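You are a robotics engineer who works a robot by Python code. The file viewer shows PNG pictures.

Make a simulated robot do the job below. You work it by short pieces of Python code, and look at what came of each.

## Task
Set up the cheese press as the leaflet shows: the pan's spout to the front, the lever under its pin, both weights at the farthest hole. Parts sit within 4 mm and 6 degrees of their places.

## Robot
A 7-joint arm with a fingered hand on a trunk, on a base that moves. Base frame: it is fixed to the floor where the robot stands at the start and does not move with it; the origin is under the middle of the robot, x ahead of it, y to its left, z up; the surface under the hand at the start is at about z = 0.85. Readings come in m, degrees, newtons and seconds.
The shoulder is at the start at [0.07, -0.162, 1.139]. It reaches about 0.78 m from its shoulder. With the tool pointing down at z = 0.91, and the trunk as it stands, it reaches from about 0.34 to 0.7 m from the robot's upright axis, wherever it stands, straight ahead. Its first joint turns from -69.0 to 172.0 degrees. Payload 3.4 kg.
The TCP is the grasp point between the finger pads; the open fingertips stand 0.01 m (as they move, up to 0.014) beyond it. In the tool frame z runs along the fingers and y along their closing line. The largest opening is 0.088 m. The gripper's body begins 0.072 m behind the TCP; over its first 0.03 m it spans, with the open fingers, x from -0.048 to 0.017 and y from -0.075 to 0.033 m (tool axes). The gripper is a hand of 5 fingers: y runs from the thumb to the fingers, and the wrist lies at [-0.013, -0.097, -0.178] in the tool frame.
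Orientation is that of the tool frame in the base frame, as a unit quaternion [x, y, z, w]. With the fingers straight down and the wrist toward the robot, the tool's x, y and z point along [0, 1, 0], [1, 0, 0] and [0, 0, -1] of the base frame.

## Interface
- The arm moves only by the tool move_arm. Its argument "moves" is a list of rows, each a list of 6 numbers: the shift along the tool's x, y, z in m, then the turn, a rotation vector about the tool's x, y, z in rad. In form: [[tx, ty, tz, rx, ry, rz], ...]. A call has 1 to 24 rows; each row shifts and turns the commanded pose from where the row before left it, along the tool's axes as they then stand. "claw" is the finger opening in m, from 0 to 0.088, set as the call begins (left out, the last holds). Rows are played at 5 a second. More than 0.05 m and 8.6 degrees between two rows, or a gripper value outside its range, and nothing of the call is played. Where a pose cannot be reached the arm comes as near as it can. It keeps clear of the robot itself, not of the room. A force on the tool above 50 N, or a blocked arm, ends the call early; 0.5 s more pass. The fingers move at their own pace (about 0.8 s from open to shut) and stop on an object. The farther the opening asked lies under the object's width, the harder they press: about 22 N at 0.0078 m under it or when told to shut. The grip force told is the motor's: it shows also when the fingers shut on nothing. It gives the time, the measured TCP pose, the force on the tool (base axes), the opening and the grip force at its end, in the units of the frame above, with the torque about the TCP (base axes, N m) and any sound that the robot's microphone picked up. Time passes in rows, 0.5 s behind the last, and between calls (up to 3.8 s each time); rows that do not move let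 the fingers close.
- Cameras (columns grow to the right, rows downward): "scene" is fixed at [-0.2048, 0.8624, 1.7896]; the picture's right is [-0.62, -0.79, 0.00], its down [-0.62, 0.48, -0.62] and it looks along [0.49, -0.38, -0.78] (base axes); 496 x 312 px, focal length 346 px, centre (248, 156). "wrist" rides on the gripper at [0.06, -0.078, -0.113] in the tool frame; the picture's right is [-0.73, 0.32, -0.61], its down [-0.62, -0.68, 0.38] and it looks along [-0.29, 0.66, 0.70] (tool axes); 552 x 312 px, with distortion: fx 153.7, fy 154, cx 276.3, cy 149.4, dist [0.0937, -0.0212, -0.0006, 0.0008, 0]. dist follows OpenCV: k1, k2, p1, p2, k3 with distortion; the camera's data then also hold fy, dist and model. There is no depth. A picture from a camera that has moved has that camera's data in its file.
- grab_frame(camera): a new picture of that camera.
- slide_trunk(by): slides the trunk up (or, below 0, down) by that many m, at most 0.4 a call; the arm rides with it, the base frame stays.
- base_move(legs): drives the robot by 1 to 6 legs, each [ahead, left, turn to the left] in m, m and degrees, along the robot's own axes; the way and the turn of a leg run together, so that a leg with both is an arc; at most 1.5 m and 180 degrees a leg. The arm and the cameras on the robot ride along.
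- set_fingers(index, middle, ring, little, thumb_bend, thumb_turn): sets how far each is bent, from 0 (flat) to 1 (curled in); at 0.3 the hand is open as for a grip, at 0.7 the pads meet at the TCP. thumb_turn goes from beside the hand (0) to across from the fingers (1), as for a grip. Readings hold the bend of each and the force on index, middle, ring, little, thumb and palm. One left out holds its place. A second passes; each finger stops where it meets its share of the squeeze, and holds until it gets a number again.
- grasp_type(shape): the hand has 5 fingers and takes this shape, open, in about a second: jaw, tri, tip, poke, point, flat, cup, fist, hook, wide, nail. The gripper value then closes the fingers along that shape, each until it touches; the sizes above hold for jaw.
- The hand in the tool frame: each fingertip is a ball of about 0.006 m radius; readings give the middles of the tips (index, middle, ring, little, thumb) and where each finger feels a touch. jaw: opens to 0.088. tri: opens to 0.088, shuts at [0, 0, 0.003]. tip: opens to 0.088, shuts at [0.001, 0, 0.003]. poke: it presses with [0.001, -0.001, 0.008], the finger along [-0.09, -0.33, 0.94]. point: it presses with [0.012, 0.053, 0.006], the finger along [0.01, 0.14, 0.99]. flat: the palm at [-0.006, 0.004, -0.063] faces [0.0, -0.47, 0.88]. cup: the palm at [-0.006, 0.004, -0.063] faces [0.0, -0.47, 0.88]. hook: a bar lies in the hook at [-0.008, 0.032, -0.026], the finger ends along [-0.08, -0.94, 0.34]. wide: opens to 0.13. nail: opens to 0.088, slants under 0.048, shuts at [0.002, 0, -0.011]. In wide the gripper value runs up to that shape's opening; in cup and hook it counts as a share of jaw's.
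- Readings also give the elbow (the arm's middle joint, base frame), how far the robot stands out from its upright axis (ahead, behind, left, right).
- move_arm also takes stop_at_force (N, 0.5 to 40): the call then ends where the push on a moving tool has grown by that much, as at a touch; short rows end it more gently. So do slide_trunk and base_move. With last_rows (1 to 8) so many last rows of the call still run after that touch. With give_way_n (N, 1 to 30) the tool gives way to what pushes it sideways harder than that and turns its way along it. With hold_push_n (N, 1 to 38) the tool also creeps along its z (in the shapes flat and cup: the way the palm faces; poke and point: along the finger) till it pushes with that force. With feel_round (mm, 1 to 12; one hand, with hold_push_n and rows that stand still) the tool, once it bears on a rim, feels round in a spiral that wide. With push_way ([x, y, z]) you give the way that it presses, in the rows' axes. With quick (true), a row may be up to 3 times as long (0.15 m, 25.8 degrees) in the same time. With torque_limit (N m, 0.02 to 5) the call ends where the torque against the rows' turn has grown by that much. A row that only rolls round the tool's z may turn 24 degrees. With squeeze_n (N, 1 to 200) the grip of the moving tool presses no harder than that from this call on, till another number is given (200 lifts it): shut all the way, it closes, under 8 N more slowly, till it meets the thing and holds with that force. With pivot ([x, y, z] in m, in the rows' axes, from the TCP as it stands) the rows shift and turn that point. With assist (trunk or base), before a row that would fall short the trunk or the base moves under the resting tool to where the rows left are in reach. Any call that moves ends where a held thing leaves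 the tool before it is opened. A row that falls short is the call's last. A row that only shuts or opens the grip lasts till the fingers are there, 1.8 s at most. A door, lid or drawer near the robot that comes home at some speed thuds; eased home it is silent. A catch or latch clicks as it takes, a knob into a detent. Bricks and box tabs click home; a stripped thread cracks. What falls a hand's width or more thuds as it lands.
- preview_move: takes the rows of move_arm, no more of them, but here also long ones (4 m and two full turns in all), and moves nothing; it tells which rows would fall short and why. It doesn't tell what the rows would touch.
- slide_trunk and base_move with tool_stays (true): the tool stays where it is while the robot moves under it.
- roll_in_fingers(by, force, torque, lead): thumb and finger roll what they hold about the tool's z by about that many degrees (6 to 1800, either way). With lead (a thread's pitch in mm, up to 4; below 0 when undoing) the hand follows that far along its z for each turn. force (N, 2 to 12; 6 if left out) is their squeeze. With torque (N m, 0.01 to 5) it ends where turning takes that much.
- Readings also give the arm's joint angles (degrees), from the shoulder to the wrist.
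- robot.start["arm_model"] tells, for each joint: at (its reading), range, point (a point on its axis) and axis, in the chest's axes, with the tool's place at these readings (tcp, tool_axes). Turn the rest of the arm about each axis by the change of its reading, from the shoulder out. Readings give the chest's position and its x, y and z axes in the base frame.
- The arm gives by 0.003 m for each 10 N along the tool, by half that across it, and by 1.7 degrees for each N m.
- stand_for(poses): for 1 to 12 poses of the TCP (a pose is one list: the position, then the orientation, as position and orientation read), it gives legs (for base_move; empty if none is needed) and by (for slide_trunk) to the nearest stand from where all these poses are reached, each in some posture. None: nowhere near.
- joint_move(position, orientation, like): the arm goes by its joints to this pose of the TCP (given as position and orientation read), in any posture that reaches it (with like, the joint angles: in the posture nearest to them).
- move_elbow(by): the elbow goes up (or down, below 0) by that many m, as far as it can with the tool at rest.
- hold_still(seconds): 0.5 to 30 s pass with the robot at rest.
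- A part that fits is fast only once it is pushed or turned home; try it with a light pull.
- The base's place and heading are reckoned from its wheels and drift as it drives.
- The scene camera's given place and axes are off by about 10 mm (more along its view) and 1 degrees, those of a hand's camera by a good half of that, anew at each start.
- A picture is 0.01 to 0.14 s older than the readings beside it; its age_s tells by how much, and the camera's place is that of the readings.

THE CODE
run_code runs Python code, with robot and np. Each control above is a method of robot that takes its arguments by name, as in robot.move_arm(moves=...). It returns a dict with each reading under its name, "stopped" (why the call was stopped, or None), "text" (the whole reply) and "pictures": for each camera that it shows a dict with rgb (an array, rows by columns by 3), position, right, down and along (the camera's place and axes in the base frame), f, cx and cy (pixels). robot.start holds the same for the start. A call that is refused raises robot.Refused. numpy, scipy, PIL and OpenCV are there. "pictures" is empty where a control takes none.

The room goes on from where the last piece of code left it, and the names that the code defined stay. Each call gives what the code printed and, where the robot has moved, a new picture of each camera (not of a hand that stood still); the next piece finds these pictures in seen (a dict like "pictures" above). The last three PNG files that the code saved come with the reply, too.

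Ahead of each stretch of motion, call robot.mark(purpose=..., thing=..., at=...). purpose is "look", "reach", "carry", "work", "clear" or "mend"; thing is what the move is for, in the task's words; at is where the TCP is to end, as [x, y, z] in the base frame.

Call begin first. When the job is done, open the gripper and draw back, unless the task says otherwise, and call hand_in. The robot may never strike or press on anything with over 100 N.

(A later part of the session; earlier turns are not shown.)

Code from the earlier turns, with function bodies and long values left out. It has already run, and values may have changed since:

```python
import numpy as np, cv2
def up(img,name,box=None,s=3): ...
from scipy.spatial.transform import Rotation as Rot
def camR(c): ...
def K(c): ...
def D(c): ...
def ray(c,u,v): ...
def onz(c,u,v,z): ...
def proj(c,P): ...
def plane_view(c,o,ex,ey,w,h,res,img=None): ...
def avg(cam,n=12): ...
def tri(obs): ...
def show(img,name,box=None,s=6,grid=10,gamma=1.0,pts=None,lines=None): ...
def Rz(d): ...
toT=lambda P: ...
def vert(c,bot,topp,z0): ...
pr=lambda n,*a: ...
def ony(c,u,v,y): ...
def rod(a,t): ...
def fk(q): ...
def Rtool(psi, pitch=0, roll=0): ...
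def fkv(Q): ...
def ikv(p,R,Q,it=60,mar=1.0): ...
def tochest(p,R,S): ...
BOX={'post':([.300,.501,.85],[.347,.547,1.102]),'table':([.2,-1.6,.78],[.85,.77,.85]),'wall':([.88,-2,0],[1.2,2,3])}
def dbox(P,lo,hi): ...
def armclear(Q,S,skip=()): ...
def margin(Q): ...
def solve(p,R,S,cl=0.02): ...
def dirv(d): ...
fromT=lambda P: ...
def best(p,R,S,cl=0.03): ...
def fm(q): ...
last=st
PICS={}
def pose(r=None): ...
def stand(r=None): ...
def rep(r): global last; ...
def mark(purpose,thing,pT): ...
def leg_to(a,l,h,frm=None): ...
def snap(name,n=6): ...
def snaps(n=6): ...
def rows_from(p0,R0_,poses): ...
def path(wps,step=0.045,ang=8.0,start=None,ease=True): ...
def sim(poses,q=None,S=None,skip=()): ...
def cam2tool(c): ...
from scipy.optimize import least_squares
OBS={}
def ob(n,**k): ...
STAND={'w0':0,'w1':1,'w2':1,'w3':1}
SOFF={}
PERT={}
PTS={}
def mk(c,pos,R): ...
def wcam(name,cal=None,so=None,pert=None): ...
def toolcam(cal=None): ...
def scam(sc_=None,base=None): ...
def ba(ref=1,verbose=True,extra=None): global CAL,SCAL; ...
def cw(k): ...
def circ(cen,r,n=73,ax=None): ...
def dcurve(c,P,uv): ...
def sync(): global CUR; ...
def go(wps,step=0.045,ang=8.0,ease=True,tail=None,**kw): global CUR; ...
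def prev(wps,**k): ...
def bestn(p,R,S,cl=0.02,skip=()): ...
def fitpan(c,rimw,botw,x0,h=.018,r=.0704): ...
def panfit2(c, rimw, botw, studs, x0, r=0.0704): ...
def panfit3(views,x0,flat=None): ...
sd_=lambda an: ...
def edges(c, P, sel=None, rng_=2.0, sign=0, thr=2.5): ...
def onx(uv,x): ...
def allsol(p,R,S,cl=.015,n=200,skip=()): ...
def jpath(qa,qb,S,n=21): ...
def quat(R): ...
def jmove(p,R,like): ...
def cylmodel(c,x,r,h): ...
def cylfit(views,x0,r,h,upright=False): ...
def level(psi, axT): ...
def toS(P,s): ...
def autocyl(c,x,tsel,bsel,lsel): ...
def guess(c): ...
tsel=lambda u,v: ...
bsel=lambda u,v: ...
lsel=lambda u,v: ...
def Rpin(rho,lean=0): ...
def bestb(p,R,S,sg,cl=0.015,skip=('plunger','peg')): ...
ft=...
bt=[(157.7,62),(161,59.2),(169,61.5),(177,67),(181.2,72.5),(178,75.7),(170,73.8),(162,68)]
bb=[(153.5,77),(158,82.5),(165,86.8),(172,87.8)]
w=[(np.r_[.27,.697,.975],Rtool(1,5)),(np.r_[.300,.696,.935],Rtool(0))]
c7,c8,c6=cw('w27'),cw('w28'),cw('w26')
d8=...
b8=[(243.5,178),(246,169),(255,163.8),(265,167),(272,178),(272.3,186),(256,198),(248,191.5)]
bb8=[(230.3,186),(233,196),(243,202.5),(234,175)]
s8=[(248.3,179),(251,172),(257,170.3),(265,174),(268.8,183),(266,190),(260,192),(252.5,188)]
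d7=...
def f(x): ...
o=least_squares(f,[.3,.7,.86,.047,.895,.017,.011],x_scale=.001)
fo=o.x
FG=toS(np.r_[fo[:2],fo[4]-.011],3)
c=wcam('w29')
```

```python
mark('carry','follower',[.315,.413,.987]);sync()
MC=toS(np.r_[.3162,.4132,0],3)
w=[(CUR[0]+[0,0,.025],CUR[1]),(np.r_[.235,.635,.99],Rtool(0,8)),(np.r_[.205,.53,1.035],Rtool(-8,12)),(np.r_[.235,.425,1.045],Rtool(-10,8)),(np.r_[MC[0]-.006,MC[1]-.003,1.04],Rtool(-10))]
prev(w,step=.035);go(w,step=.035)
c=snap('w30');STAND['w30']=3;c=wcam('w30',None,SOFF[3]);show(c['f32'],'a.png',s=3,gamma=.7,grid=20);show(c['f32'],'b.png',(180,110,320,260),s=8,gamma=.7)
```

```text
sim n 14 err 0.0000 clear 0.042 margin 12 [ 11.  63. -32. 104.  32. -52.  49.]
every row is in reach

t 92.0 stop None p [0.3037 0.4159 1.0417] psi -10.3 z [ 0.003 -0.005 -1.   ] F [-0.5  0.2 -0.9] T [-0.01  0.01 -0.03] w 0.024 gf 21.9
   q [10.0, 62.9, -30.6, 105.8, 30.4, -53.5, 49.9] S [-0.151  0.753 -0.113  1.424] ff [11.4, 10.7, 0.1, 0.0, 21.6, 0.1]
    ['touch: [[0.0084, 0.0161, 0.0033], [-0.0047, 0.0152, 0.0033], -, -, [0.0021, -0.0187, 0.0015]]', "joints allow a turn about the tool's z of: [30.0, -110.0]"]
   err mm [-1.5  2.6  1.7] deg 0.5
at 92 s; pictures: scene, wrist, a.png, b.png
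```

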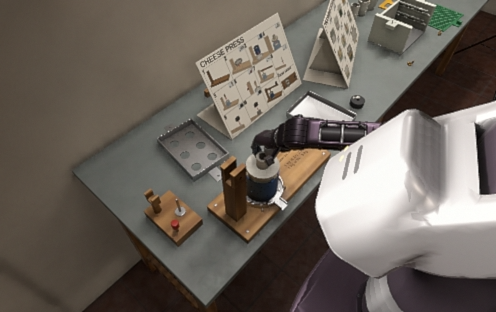

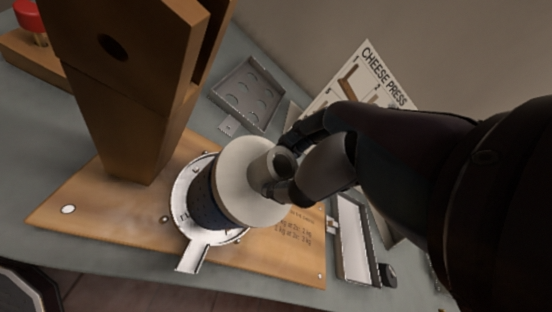

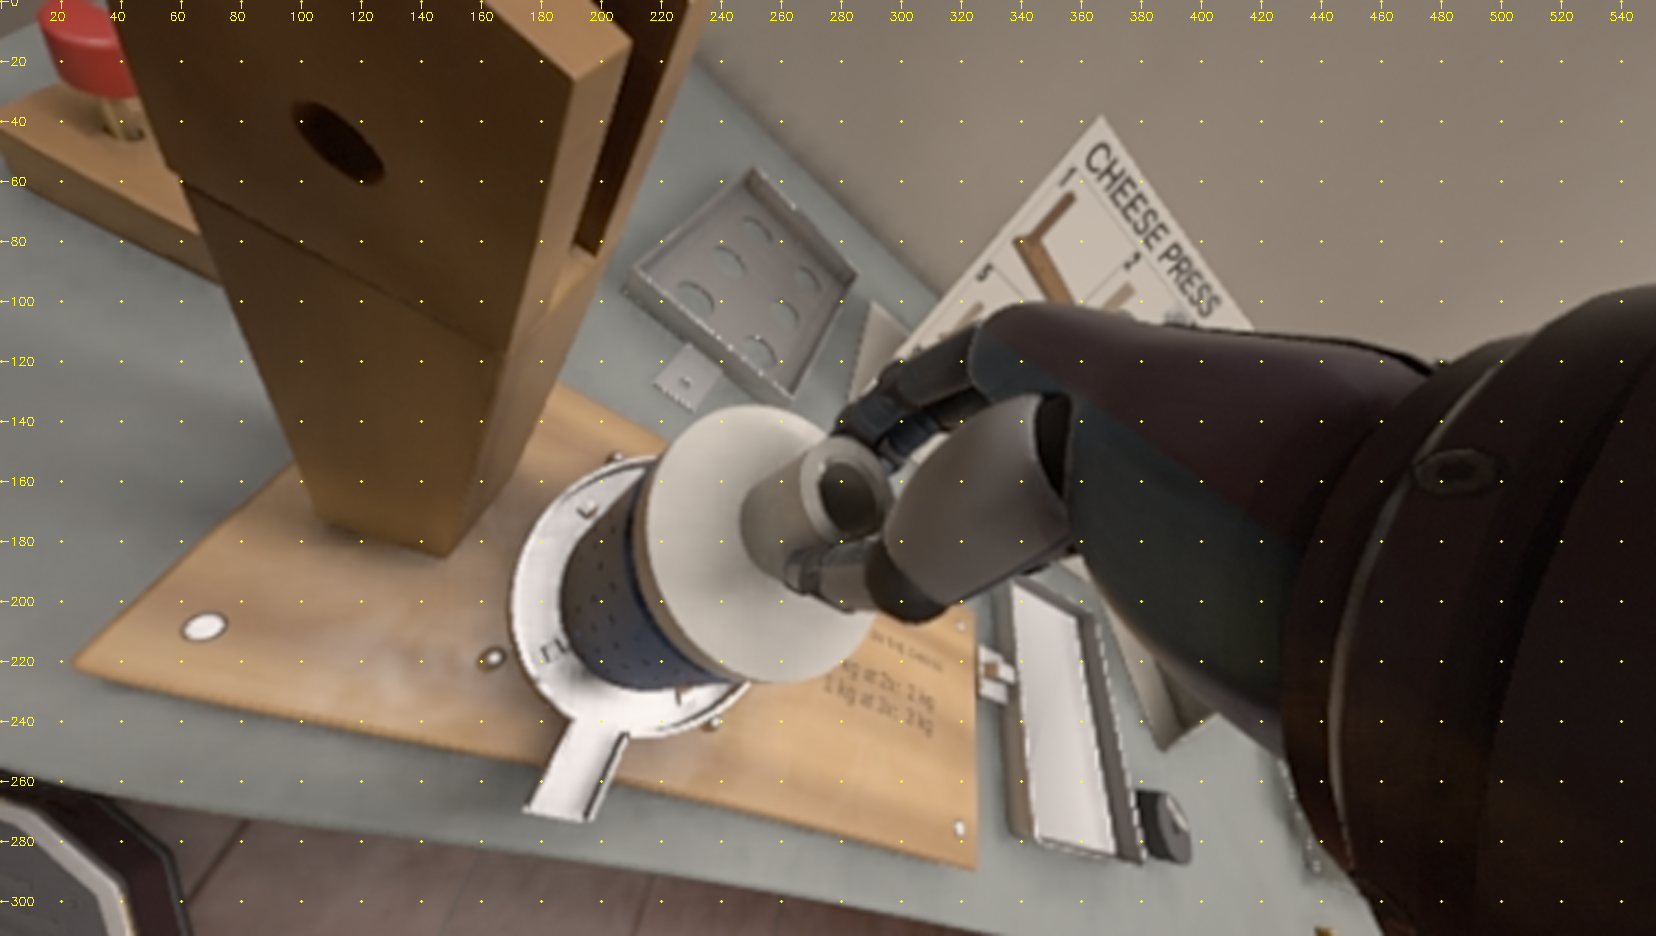

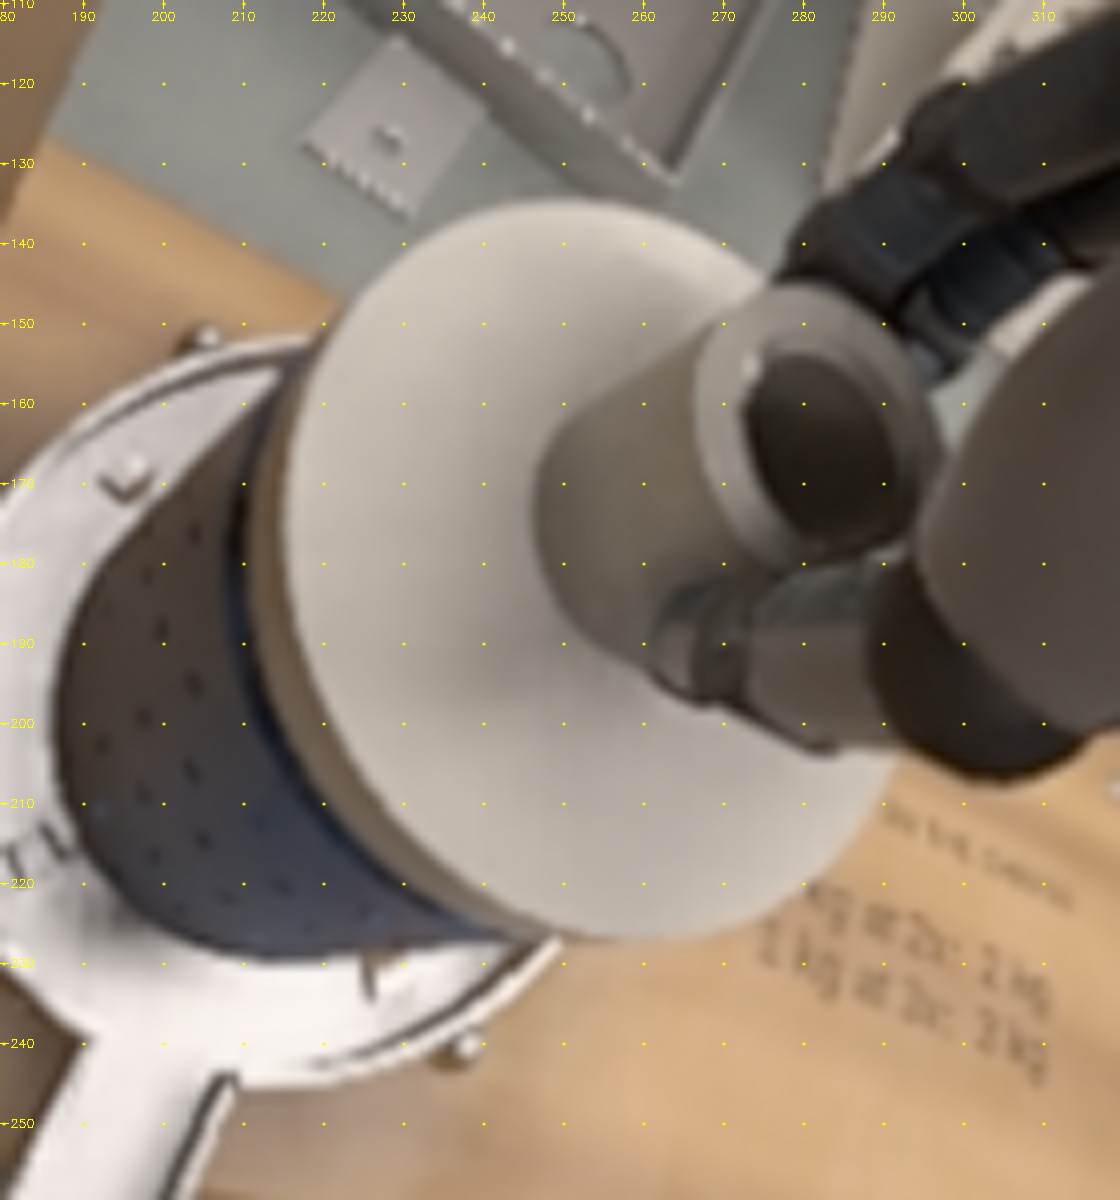

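```python
ob('s2',w30=(67.8,208.5));ob('st3',w30=(164.2,218.7));ob('st2',w30=(237.7,240.2));ob('st4',w30=(205.5,152,.7));ob('s3',w30=(319.7,275.7));ob('s4',w30=(319.7,208,.7));ob('pFR',w30=(147.5,185.5));ob('tabh',w30=(228,127.3));ob('hole',w30=(112.3,47,.7));ob('ptFR',w30=(191,26,.7));ob('sfFR',w30=(167.5,118,.8));ob('c3',w30=(325.5,289.3,.7));ob('trc',w30=(264.3,132.5,.7))
ba(verbose=False);print(PTS['hole'],PTS['ptFR'],PERT['w30'])
c=cw('w30');c6=cw('w26');c7=cw('w27')
m26=(c6,[(235,152),(237.5,142),(243,135.5),(250,133.5),(260,136),(270,142),(288,168),(289.7,177),(238,165),(246,178),(256,188)],[(202,188),(204,201),(212,213),(224,219),(236,219)],[(225,156),(215,166),(258,208)],1)
m30=(c,[(208,178),(209.5,167),(213,158),(208.8,191),(213,204),(221,215),(232,224)],[(186.2,200),(188,188),(188.5,213),(196,223),(208,229.3),(216,229.7)],[(200,173),(207,165),(228,228.5)],1)
x,ax,bot,LL=cylfit([m30,m26],np.r_[.316,.413,.981,0,0],.0517,.098,upright=True);MOULD=x
x_,_,_,_=cylfit([m30],np.r_[.316,.413,.981,0,0],.0517,.098,upright=True)
def folfit(c,dt,btp,bbs,x0):
    def mod(x):
        A=Rot.from_rotvec([x[3],x[4],0]).as_matrix();return circ(x[:3],fo[3],ax=A),circ(x[:3]+(fo[4]-fo[2])*A[:,2],fo[5],ax=A),circ(x[:3],fo[5],ax=A),A[:,2]
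    def f(x):
        a,b,d,_=mod(x);return np.r_[dcurve(c,a,dt),dcurve(c,b,btp),dcurve(c,d,bbs)]
    o=least_squares(f,x0,x_scale=[.001]*3+[.01]*2);a,b,d,n=mod(o.x);print('disc top',o.x[:3].round(4),'axis',n.round(3),'rms %.2f'%o.fun.std(),'in tool',(c['Rt'].T@(o.x[:3]-c['tcp'])).round(4));return o.x,n,[a,b,d]
dt=[(215,175),(216.5,161),(222,148),(233,138),(249,134.4),(262,136.3),(274,143),(216.5,190),(222,205),(232,217.5),(246,225),(262,227),(276,223),(286,214.5),(291.5,205)]
xf,nf,LF=folfit(c,dt,[(266.3,160),(269,150),(278,144.7),(288,148.5),(295.5,158),(297.7,166),(269,172),(275,179.5)],[(246,174),(249,163),(248.5,184),(256,191.3)],[.31,.413,1.015,0,0])
show(c['f32'],'b.png',(180,110,320,260),s=8,gamma=.7,lines=[proj(c,l) for l in LL+LF])
c9=wcam('w29',None,SOFF[3]);folfit(c9,[(215.5,175),(217,161),(223,149),(234,139),(250,134.7),(262,136.8),(274,143.5),(217.3,191),(223,206),(233,218),(247,225.5),(262,227.6),(277,223.5),(287,214.5),(292,205)],[(267.7,162),(279,145),(289,149.5),(297.7,165)],[(246.3,174),(249.5,163),(249,184.5),(257,191.8)],[.305,.693,.863,0,0])
```

```text
cost 99.67600036562541 306 cal mm [-2.5 -7.2  3. ] [0.3 0.4 0.5] deg [ 0.24  0.03 -0.07] [0.07 0.06 0.07]
scene [-0.0051  0.0045  0.0093  0.0005 -0.0043 -0.0122] {0: array([-0.0009,  0.0048, -0.0119]), 2: array([ 0.0016,  0.0026, -0.0028]), 3: array([ 0.0036, -0.0022,  0.0001])}
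[0.29103579 0.52550243 1.08322351] [0.29085623 0.50298115 1.11326054] [-2.57716135e-04  3.58268293e-04 -1.98786411e-04  5.73308871e-04
  6.34297302e-05  7.91167157e-05]
top [0.3137 0.41   0.9826] bottom [0.3137 0.41   0.8846] axis [-0.  0.  1.] tilt 0.0 rms 0.59
top [0.3144 0.4094 0.9796] bottom [0.3144 0.4094 0.8816] axis [-0.  0.  1.] tilt 0.0 rms 0.47
disc top [0.3072 0.4158 1.0176] axis [ 0.007 -0.012  1.   ] rms 0.47 in tool [ 0.0032 -0.0012  0.024 ]
disc top [0.3017 0.6957 0.8644] axis [ 0.014 -0.016  1.   ] rms 0.48 in tool [ 0.0024 -0.0013  0.0242]
at 92 s; pictures: b.png
```

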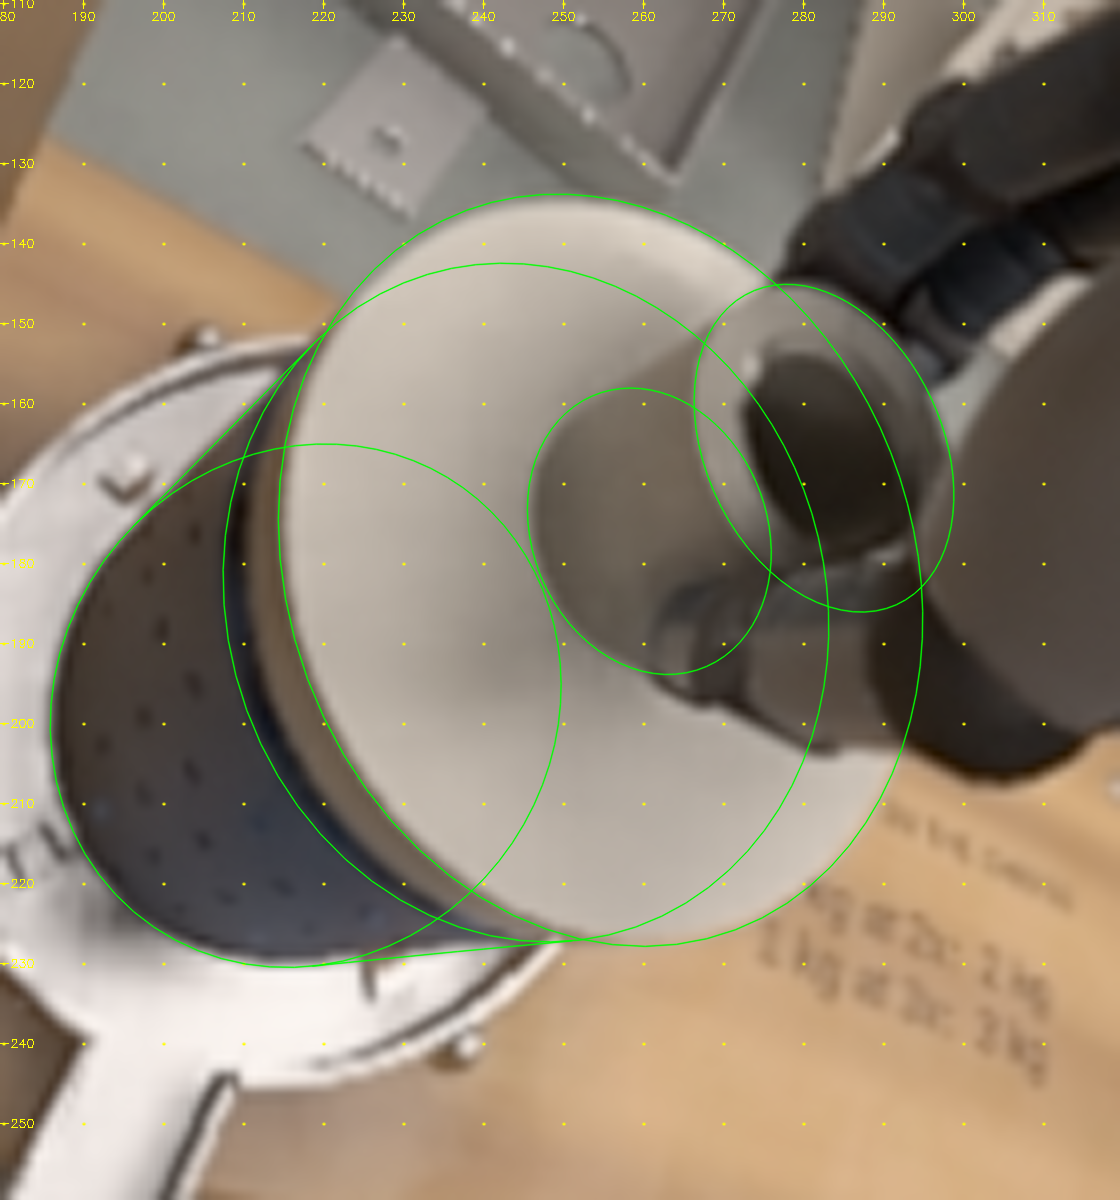

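```python
sync();p0,R0_=CUR;d=np.array([.0068,-.006,0])
go([(p0+d+[0,0,-.012],Rtool(-10)),(p0+d+[0,0,-.0235],Rtool(-10))],step=.008,ease=False)
c=snap('w31');STAND['w31']=3;c=wcam('w31',None,SOFF[3]);print(c['tcp'])
a,b,L,ax,bot=cylmodel(c,MOULD,.0517,.098);print('disc',c['tcp']+c['Rt']@[.003,-.001,.024])
show(c['f32'],'b.png',(180,110,320,260),s=8,gamma=.7,lines=[proj(c,l) for l in [b]+L]);s5=snaps();show(s5['f32'],'a.png',(230,135,300,215),s=13,gamma=.7)
```

```text
t 93.1 stop None p [0.3101 0.4101 1.0182] psi -9.8 z [ 0.002 -0.003 -1.   ] F [-0.4  1.3  0.1] T [-0.02 -0.03  0.  ] w 0.024 gf 22.3
   q [10.7, 60.2, -31.9, 99.9, 30.0, -49.4, 46.8] S [-0.151  0.753 -0.113  1.424] ff [11.5, 10.6, 0.1, 0.0, 21.6, 0.1]
    ['touch: [[0.0077, 0.0173, 0.0026], [-0.0055, 0.0146, 0.004], -, -, [0.0022, -0.0191, 0.0023]]', "joints allow a turn about the tool's z of: [40.0, -30.0]"]
   err mm [-1.2  1.8 -0.2] deg 0.3
[0.3153671  0.40714202 1.01850083]
disc [0.31482998 0.41024444 0.99449902]
at 93 s; pictures: scene, wrist, b.png, a.png
```

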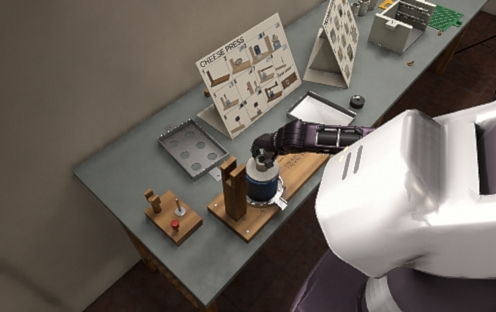

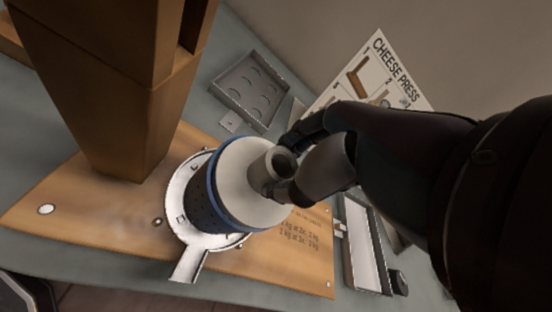

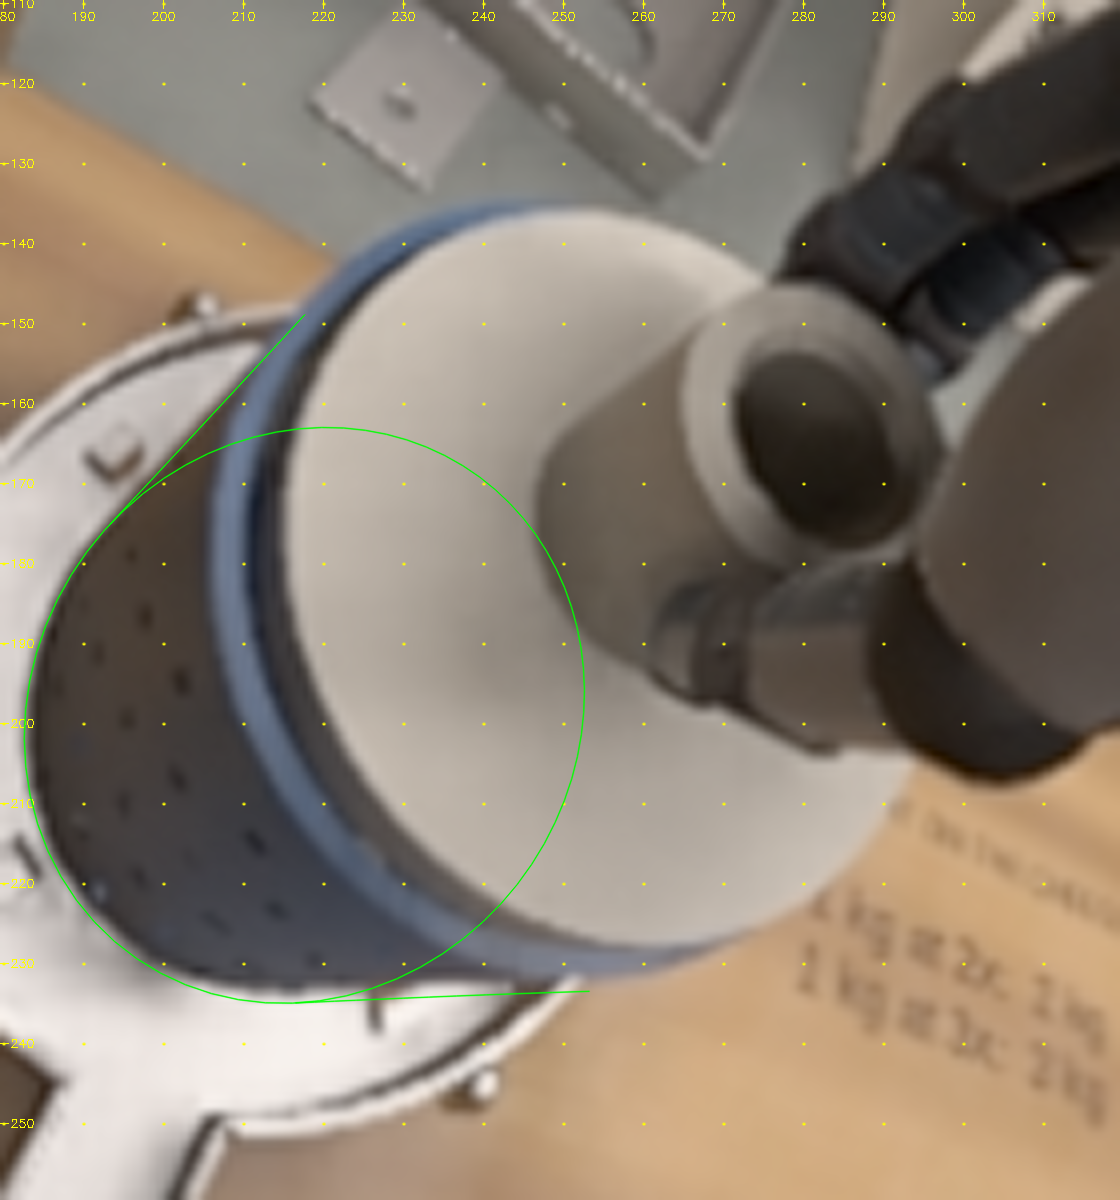

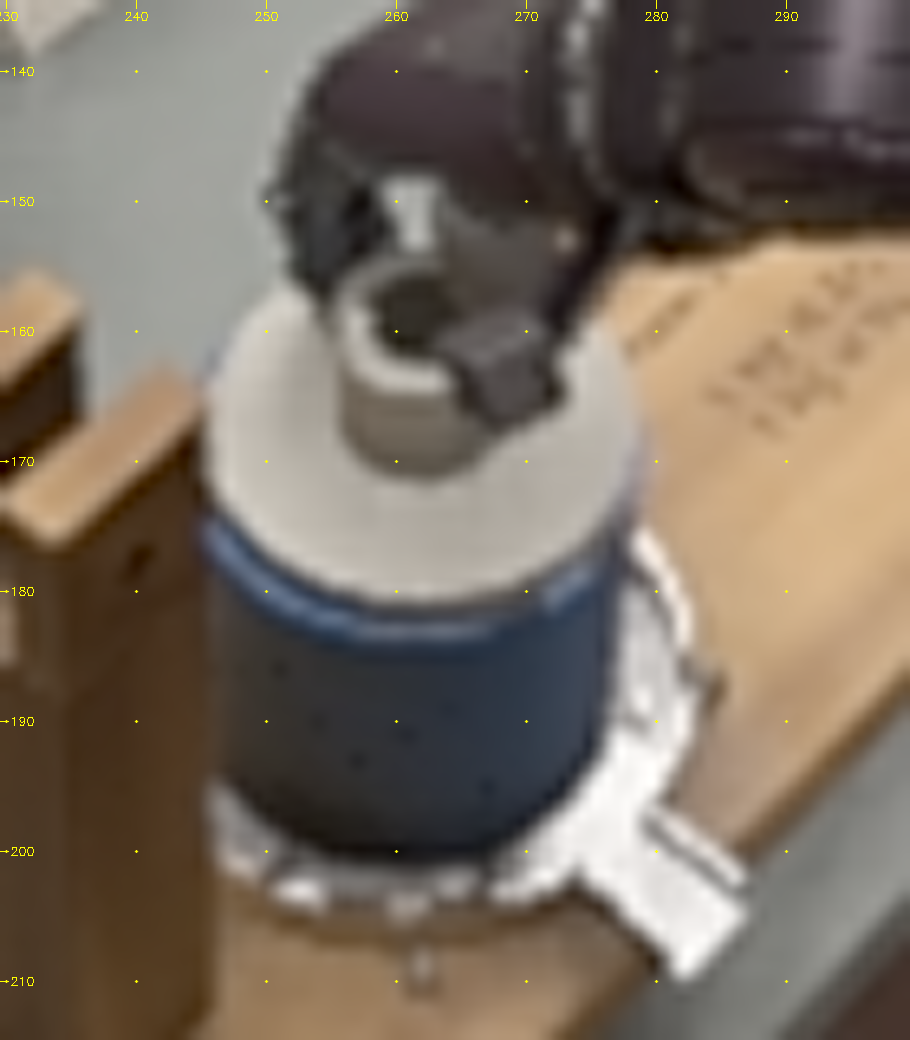

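```python
ob('s2',w31=(46,209,1));ob('st2',w31=(240.2,245));ob('st4',w31=(205.3,147.6));ob('tabh',w31=(229.4,122.5));ob('trc',w31=(268,129.3,.7));OBS['s2'].pop('w31')
ba(verbose=False);c=cw('w31')
m31=(c,[(205.6,178),(207.5,163),(213,152),(222,142.5),(233,136.5),(243,134.5),(207,194),(213,208),(222,220),(234,228.5),(248,232.3),(262,231)],[(183.6,200),(186,186),(186,215),(193,225.5),(204,232),(213,233.3)],[(200,169),(230,232.8)],1)
x,ax,bot,LL=cylfit([m31],np.r_[.316,.413,.981,0,0],.0517,.098,upright=True);m_=x
inner=[(210,178),(212,162),(218,151),(227,142.5),(211.5,193),(217,207),(226,217.5),(238,225)]
o=least_squares(lambda y:dcurve(c,circ(m_[:3],y[0]),inner),[.048]);print('inner r',o.x,o.fun.round(1))
xf,nf,LF=folfit(c,[(215.2,175),(217,161),(223,149),(234,139.5),(250,135.7),(262,137.5),(274,143.5),(217,191),(223,206),(233,218),(247,225.5),(262,227.7),(277,224),(287,215),(293.5,205)],[(264.7,159),(267.5,150),(277,144.5),(288,148.5),(295.5,158),(297.7,166),(267.5,171),(274,179)],[(246.5,174),(249.5,163),(249,184.5),(257,191.8)],[.31,.413,.995,0,0])
show(c['f32'],'b.png',(180,110,320,260),s=8,gamma=.7,lines=[proj(c,l) for l in LL+LF+[circ(xf[:3]-.01*nf,fo[3])]])
print(last['fingertips'])
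```

```text
cost 100.66368337934041 314 cal mm [-2.6 -7.2  3. ] [0.3 0.4 0.5] deg [ 0.25  0.03 -0.09] [0.07 0.06 0.07]
scene [-0.0053  0.0043  0.0094  0.0006 -0.0044 -0.0121] {0: array([-0.0008,  0.0048, -0.0121]), 2: array([ 0.0016,  0.0025, -0.0027]), 3: array([ 0.0033, -0.0022, -0.0005])}
top [0.3137 0.4112 0.9842] bottom [0.3137 0.4111 0.8862] axis [-0.001  0.001  1.   ] tilt 0.1 rms 0.69
inner r [0.04863279] [-0.8  0.1  0.1  0.3 -0.3  0.4  0.2 -0.1]
disc top [0.3141 0.4092 0.9938] axis [0.019 0.037 0.999] rms 0.45 in tool [ 0.0021 -0.001   0.0245]
[[0.008, 0.0203, 0.003], [-0.0073, 0.0183, 0.0033], [-0.0203, -0.0032, -0.055], [-0.0309, -0.0053, -0.0589], [0.0015, -0.0226, 0.002]]
at 93 s; pictures: b.png
```

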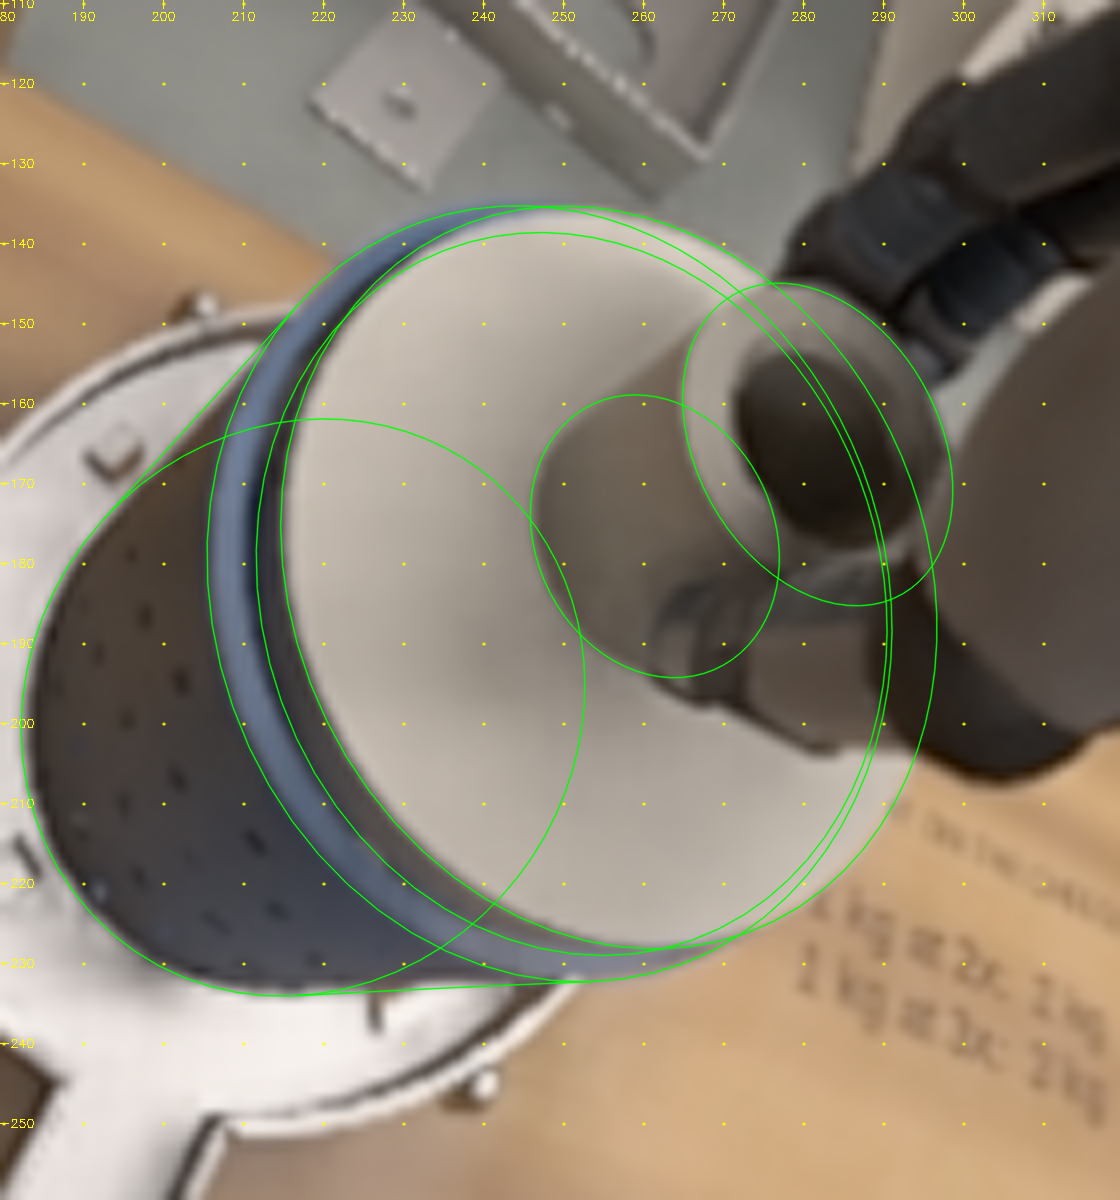

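```python
sync();p0,R0_=CUR;d=np.array([-.0005,.0021,0])
go([(p0+d+[0,0,.0003],R0_),(p0+d+[0,0,-.035],R0_)],step=.003,ease=False,stop_at_force=4)
c=snap('w32');STAND['w32']=3;c=wcam('w32',None,SOFF[3]);print(c['tcp'])
show(c['f32'],'b.png',(180,100,320,260),s=8,gamma=.7)
```

```text
t 96.0 stop stopped in row 12: the force on the tool changed by as much as was asked; the commanded pose now lies on the row's line, as far along as the tool got p [0.3101 0.4109 0.9928] psi -10.0 z [ 0.005 -0.007 -1.   ] F [-0.4 -0.1 -0.3] T [-0.02 -0.04 -0.01] w 0.0244 gf 21.8
   q [10.0, 57.1, -32.7, 95.7, 27.4, -46.6, 46.2] S [-0.151  0.753 -0.113  1.424] ff [11.9, 10.6, 0.1, 0.1, 21.5, 0.0]
    ['touch: [[0.0076, 0.0167, 0.0031], [-0.0057, 0.0154, 0.0045], -, -, [0.0013, -0.0188, 0.0013]]', "joints allow a turn about the tool's z of: [40.0, -30.0]", "stopped in row 12: the force on the tool changed by as much as was asked; the commanded pose now lies on the row's line, as far along as the tool got"]
   err mm [-1.2 -0.5  9.3] deg 0.6
[0.31429766 0.40748576 0.99260707]
at 96 s; pictures: scene, wrist, b.png
```

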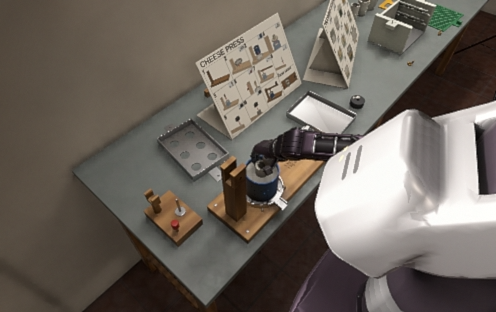

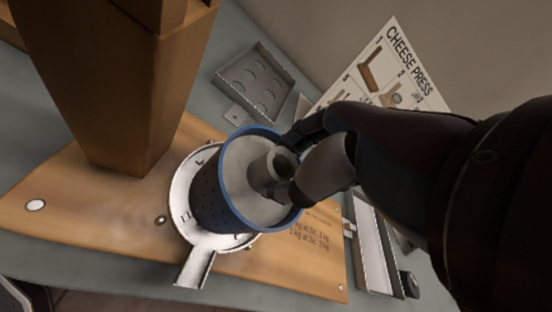

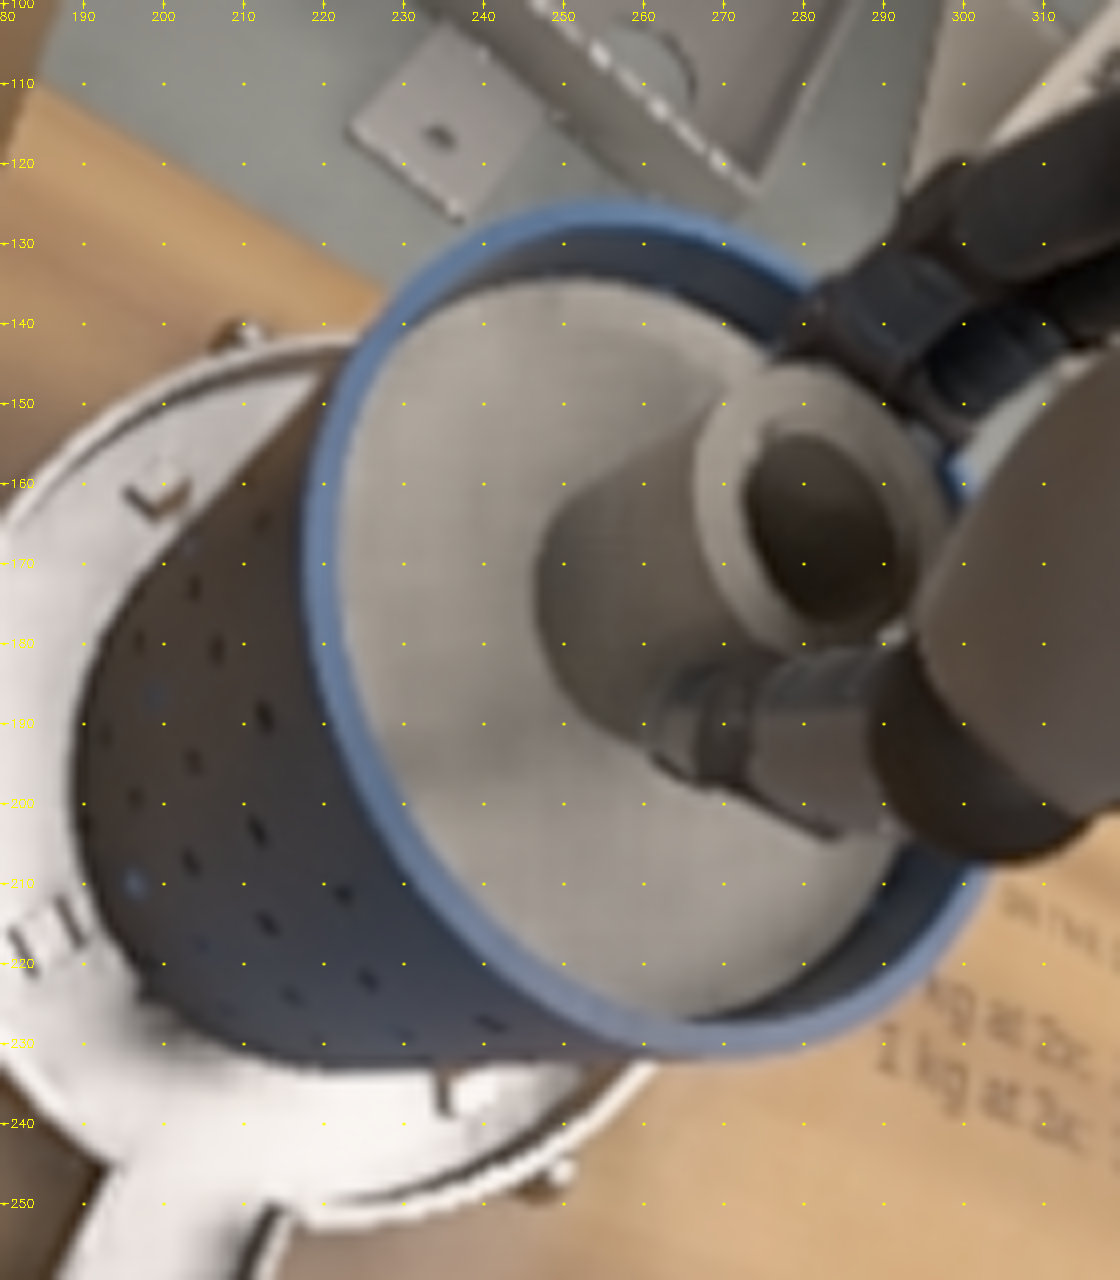

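```python
mark('clear','follower',[.32,.41,1.06])
rep(robot.move_arm(moves=[[0]*6],claw=0.055));sync();p0,R0_=CUR
go([(p0+[0,0,.03],R0_),(p0+[.012,-.003,.075],Rtool(-8))],step=.03)
c=snap('w33');STAND['w33']=3;c=wcam('w33',None,SOFF[3]);show(c['f32'],'b.png',(160,130,300,270),s=8,gamma=.7)
BOX['post']=([.286,.503,.85],[.336,.551,1.114])
PLG=toS(np.r_[.4975,.678,.957],3)
sync();w=[(np.r_[.42,.43,1.10],Rtool(-5,5)),(np.r_[.48,.56,1.09],Rtool(0,5)),(PLG+[-.003,0,.05],Rtool(0))]
prev(w+[(PLG,Rtool(0))])
```

```text
t 97.6 stop None p [0.31   0.4111 0.9919] psi -9.8 z [ 0.005 -0.007 -1.   ] F [0.4 0.2 0. ] T [0.01 0.02 0.  ] w 0.0565 gf 0.1
   q [10.0, 56.9, -32.7, 95.7, 27.3, -46.7, 46.3] S [-0.151  0.753 -0.113  1.424] ff [0.0, 0.1, 0.1, 0.0, 0.0, 0.1]
    ['mean force: [-0.04, 0.0, 0.33]', "joints allow a turn about the tool's z of: [40.0, -30.0]"]
t 98.9 stop None p [0.3224 0.409  1.0683] psi -8.2 z [ 0.005 -0.004 -1.   ] F [ 0.3 -0.5 -0.4] T [-0.03  0.01  0.05] w 0.0565 gf 0.1
   q [15.0, 63.9, -30.3, 104.4, 37.1, -54.7, 43.4] S [-0.151  0.753 -0.114  1.424] ff [0.0, 0.1, 0.1, 0.0, 0.0, 0.0]
    ["joints allow a turn about the tool's z of: [30.0, -90.0]"]
   err mm [0.6 1.8 1.6] deg 0.4
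sim n 12 err 0.0000 clear 0.051 margin 19 [ 50.   3. -49.  30.  18. -38.  33.]
every row is in reach
at 99 s; pictures: scene, wrist, b.png
```

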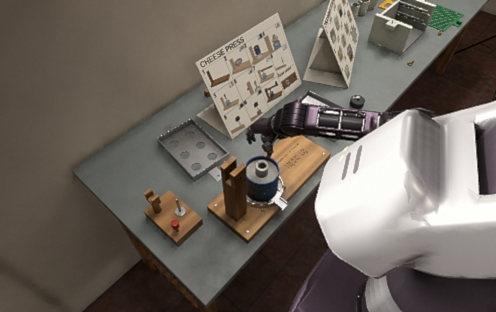

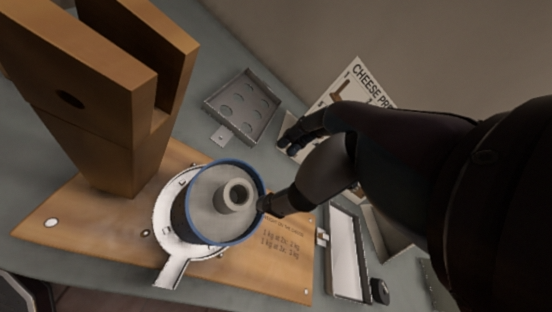

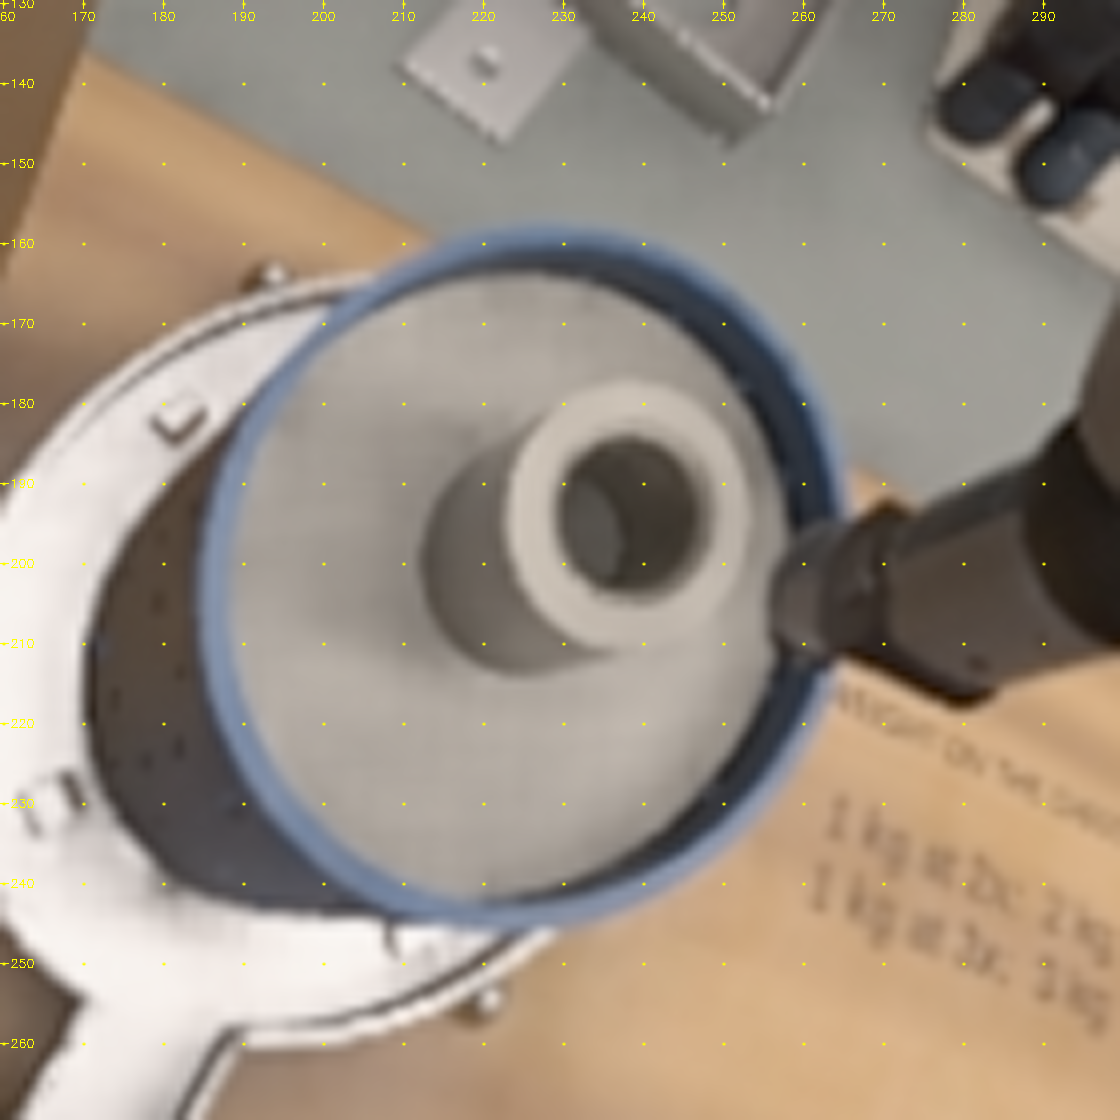

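```python
mark('reach','plunger',PLG)
go(w,step=.04,claw=.065)
c=snap('w34');STAND['w34']=3;c=wcam('w34',None,SOFF[3]);show(c['f32'],'a.png',(190,120,340,290),s=8,gamma=.7)
show(PICS['w33']['f32'],'b.png',(0,0,215,200),s=6,gamma=.7)
show(PICS['w29']['f32'],'c.png',(290,30,390,120),s=12,gamma=.7)
```

```text
t 102.1 stop None p [0.4938 0.682  1.0045] psi 0.1 z [ 0.007  0.001 -1.   ] F [ 0.3  0.6 -0.1] T [0.01 0.02 0.02] w 0.0661 gf 0.1
   q [47.5, 9.4, -48.0, 51.3, 17.6, -52.5, 36.0] S [-0.15   0.756 -0.113  1.424] ff [0.0, 0.0, 0.1, 0.1, 0.1, 0.0]
    ["joints allow a turn about the tool's z of: [40.0, -40.0]"]
   err mm [ 2.8  1.7 -2.5] deg 0.4
at 102 s; pictures: scene, wrist, a.png, b.png, c.png
```

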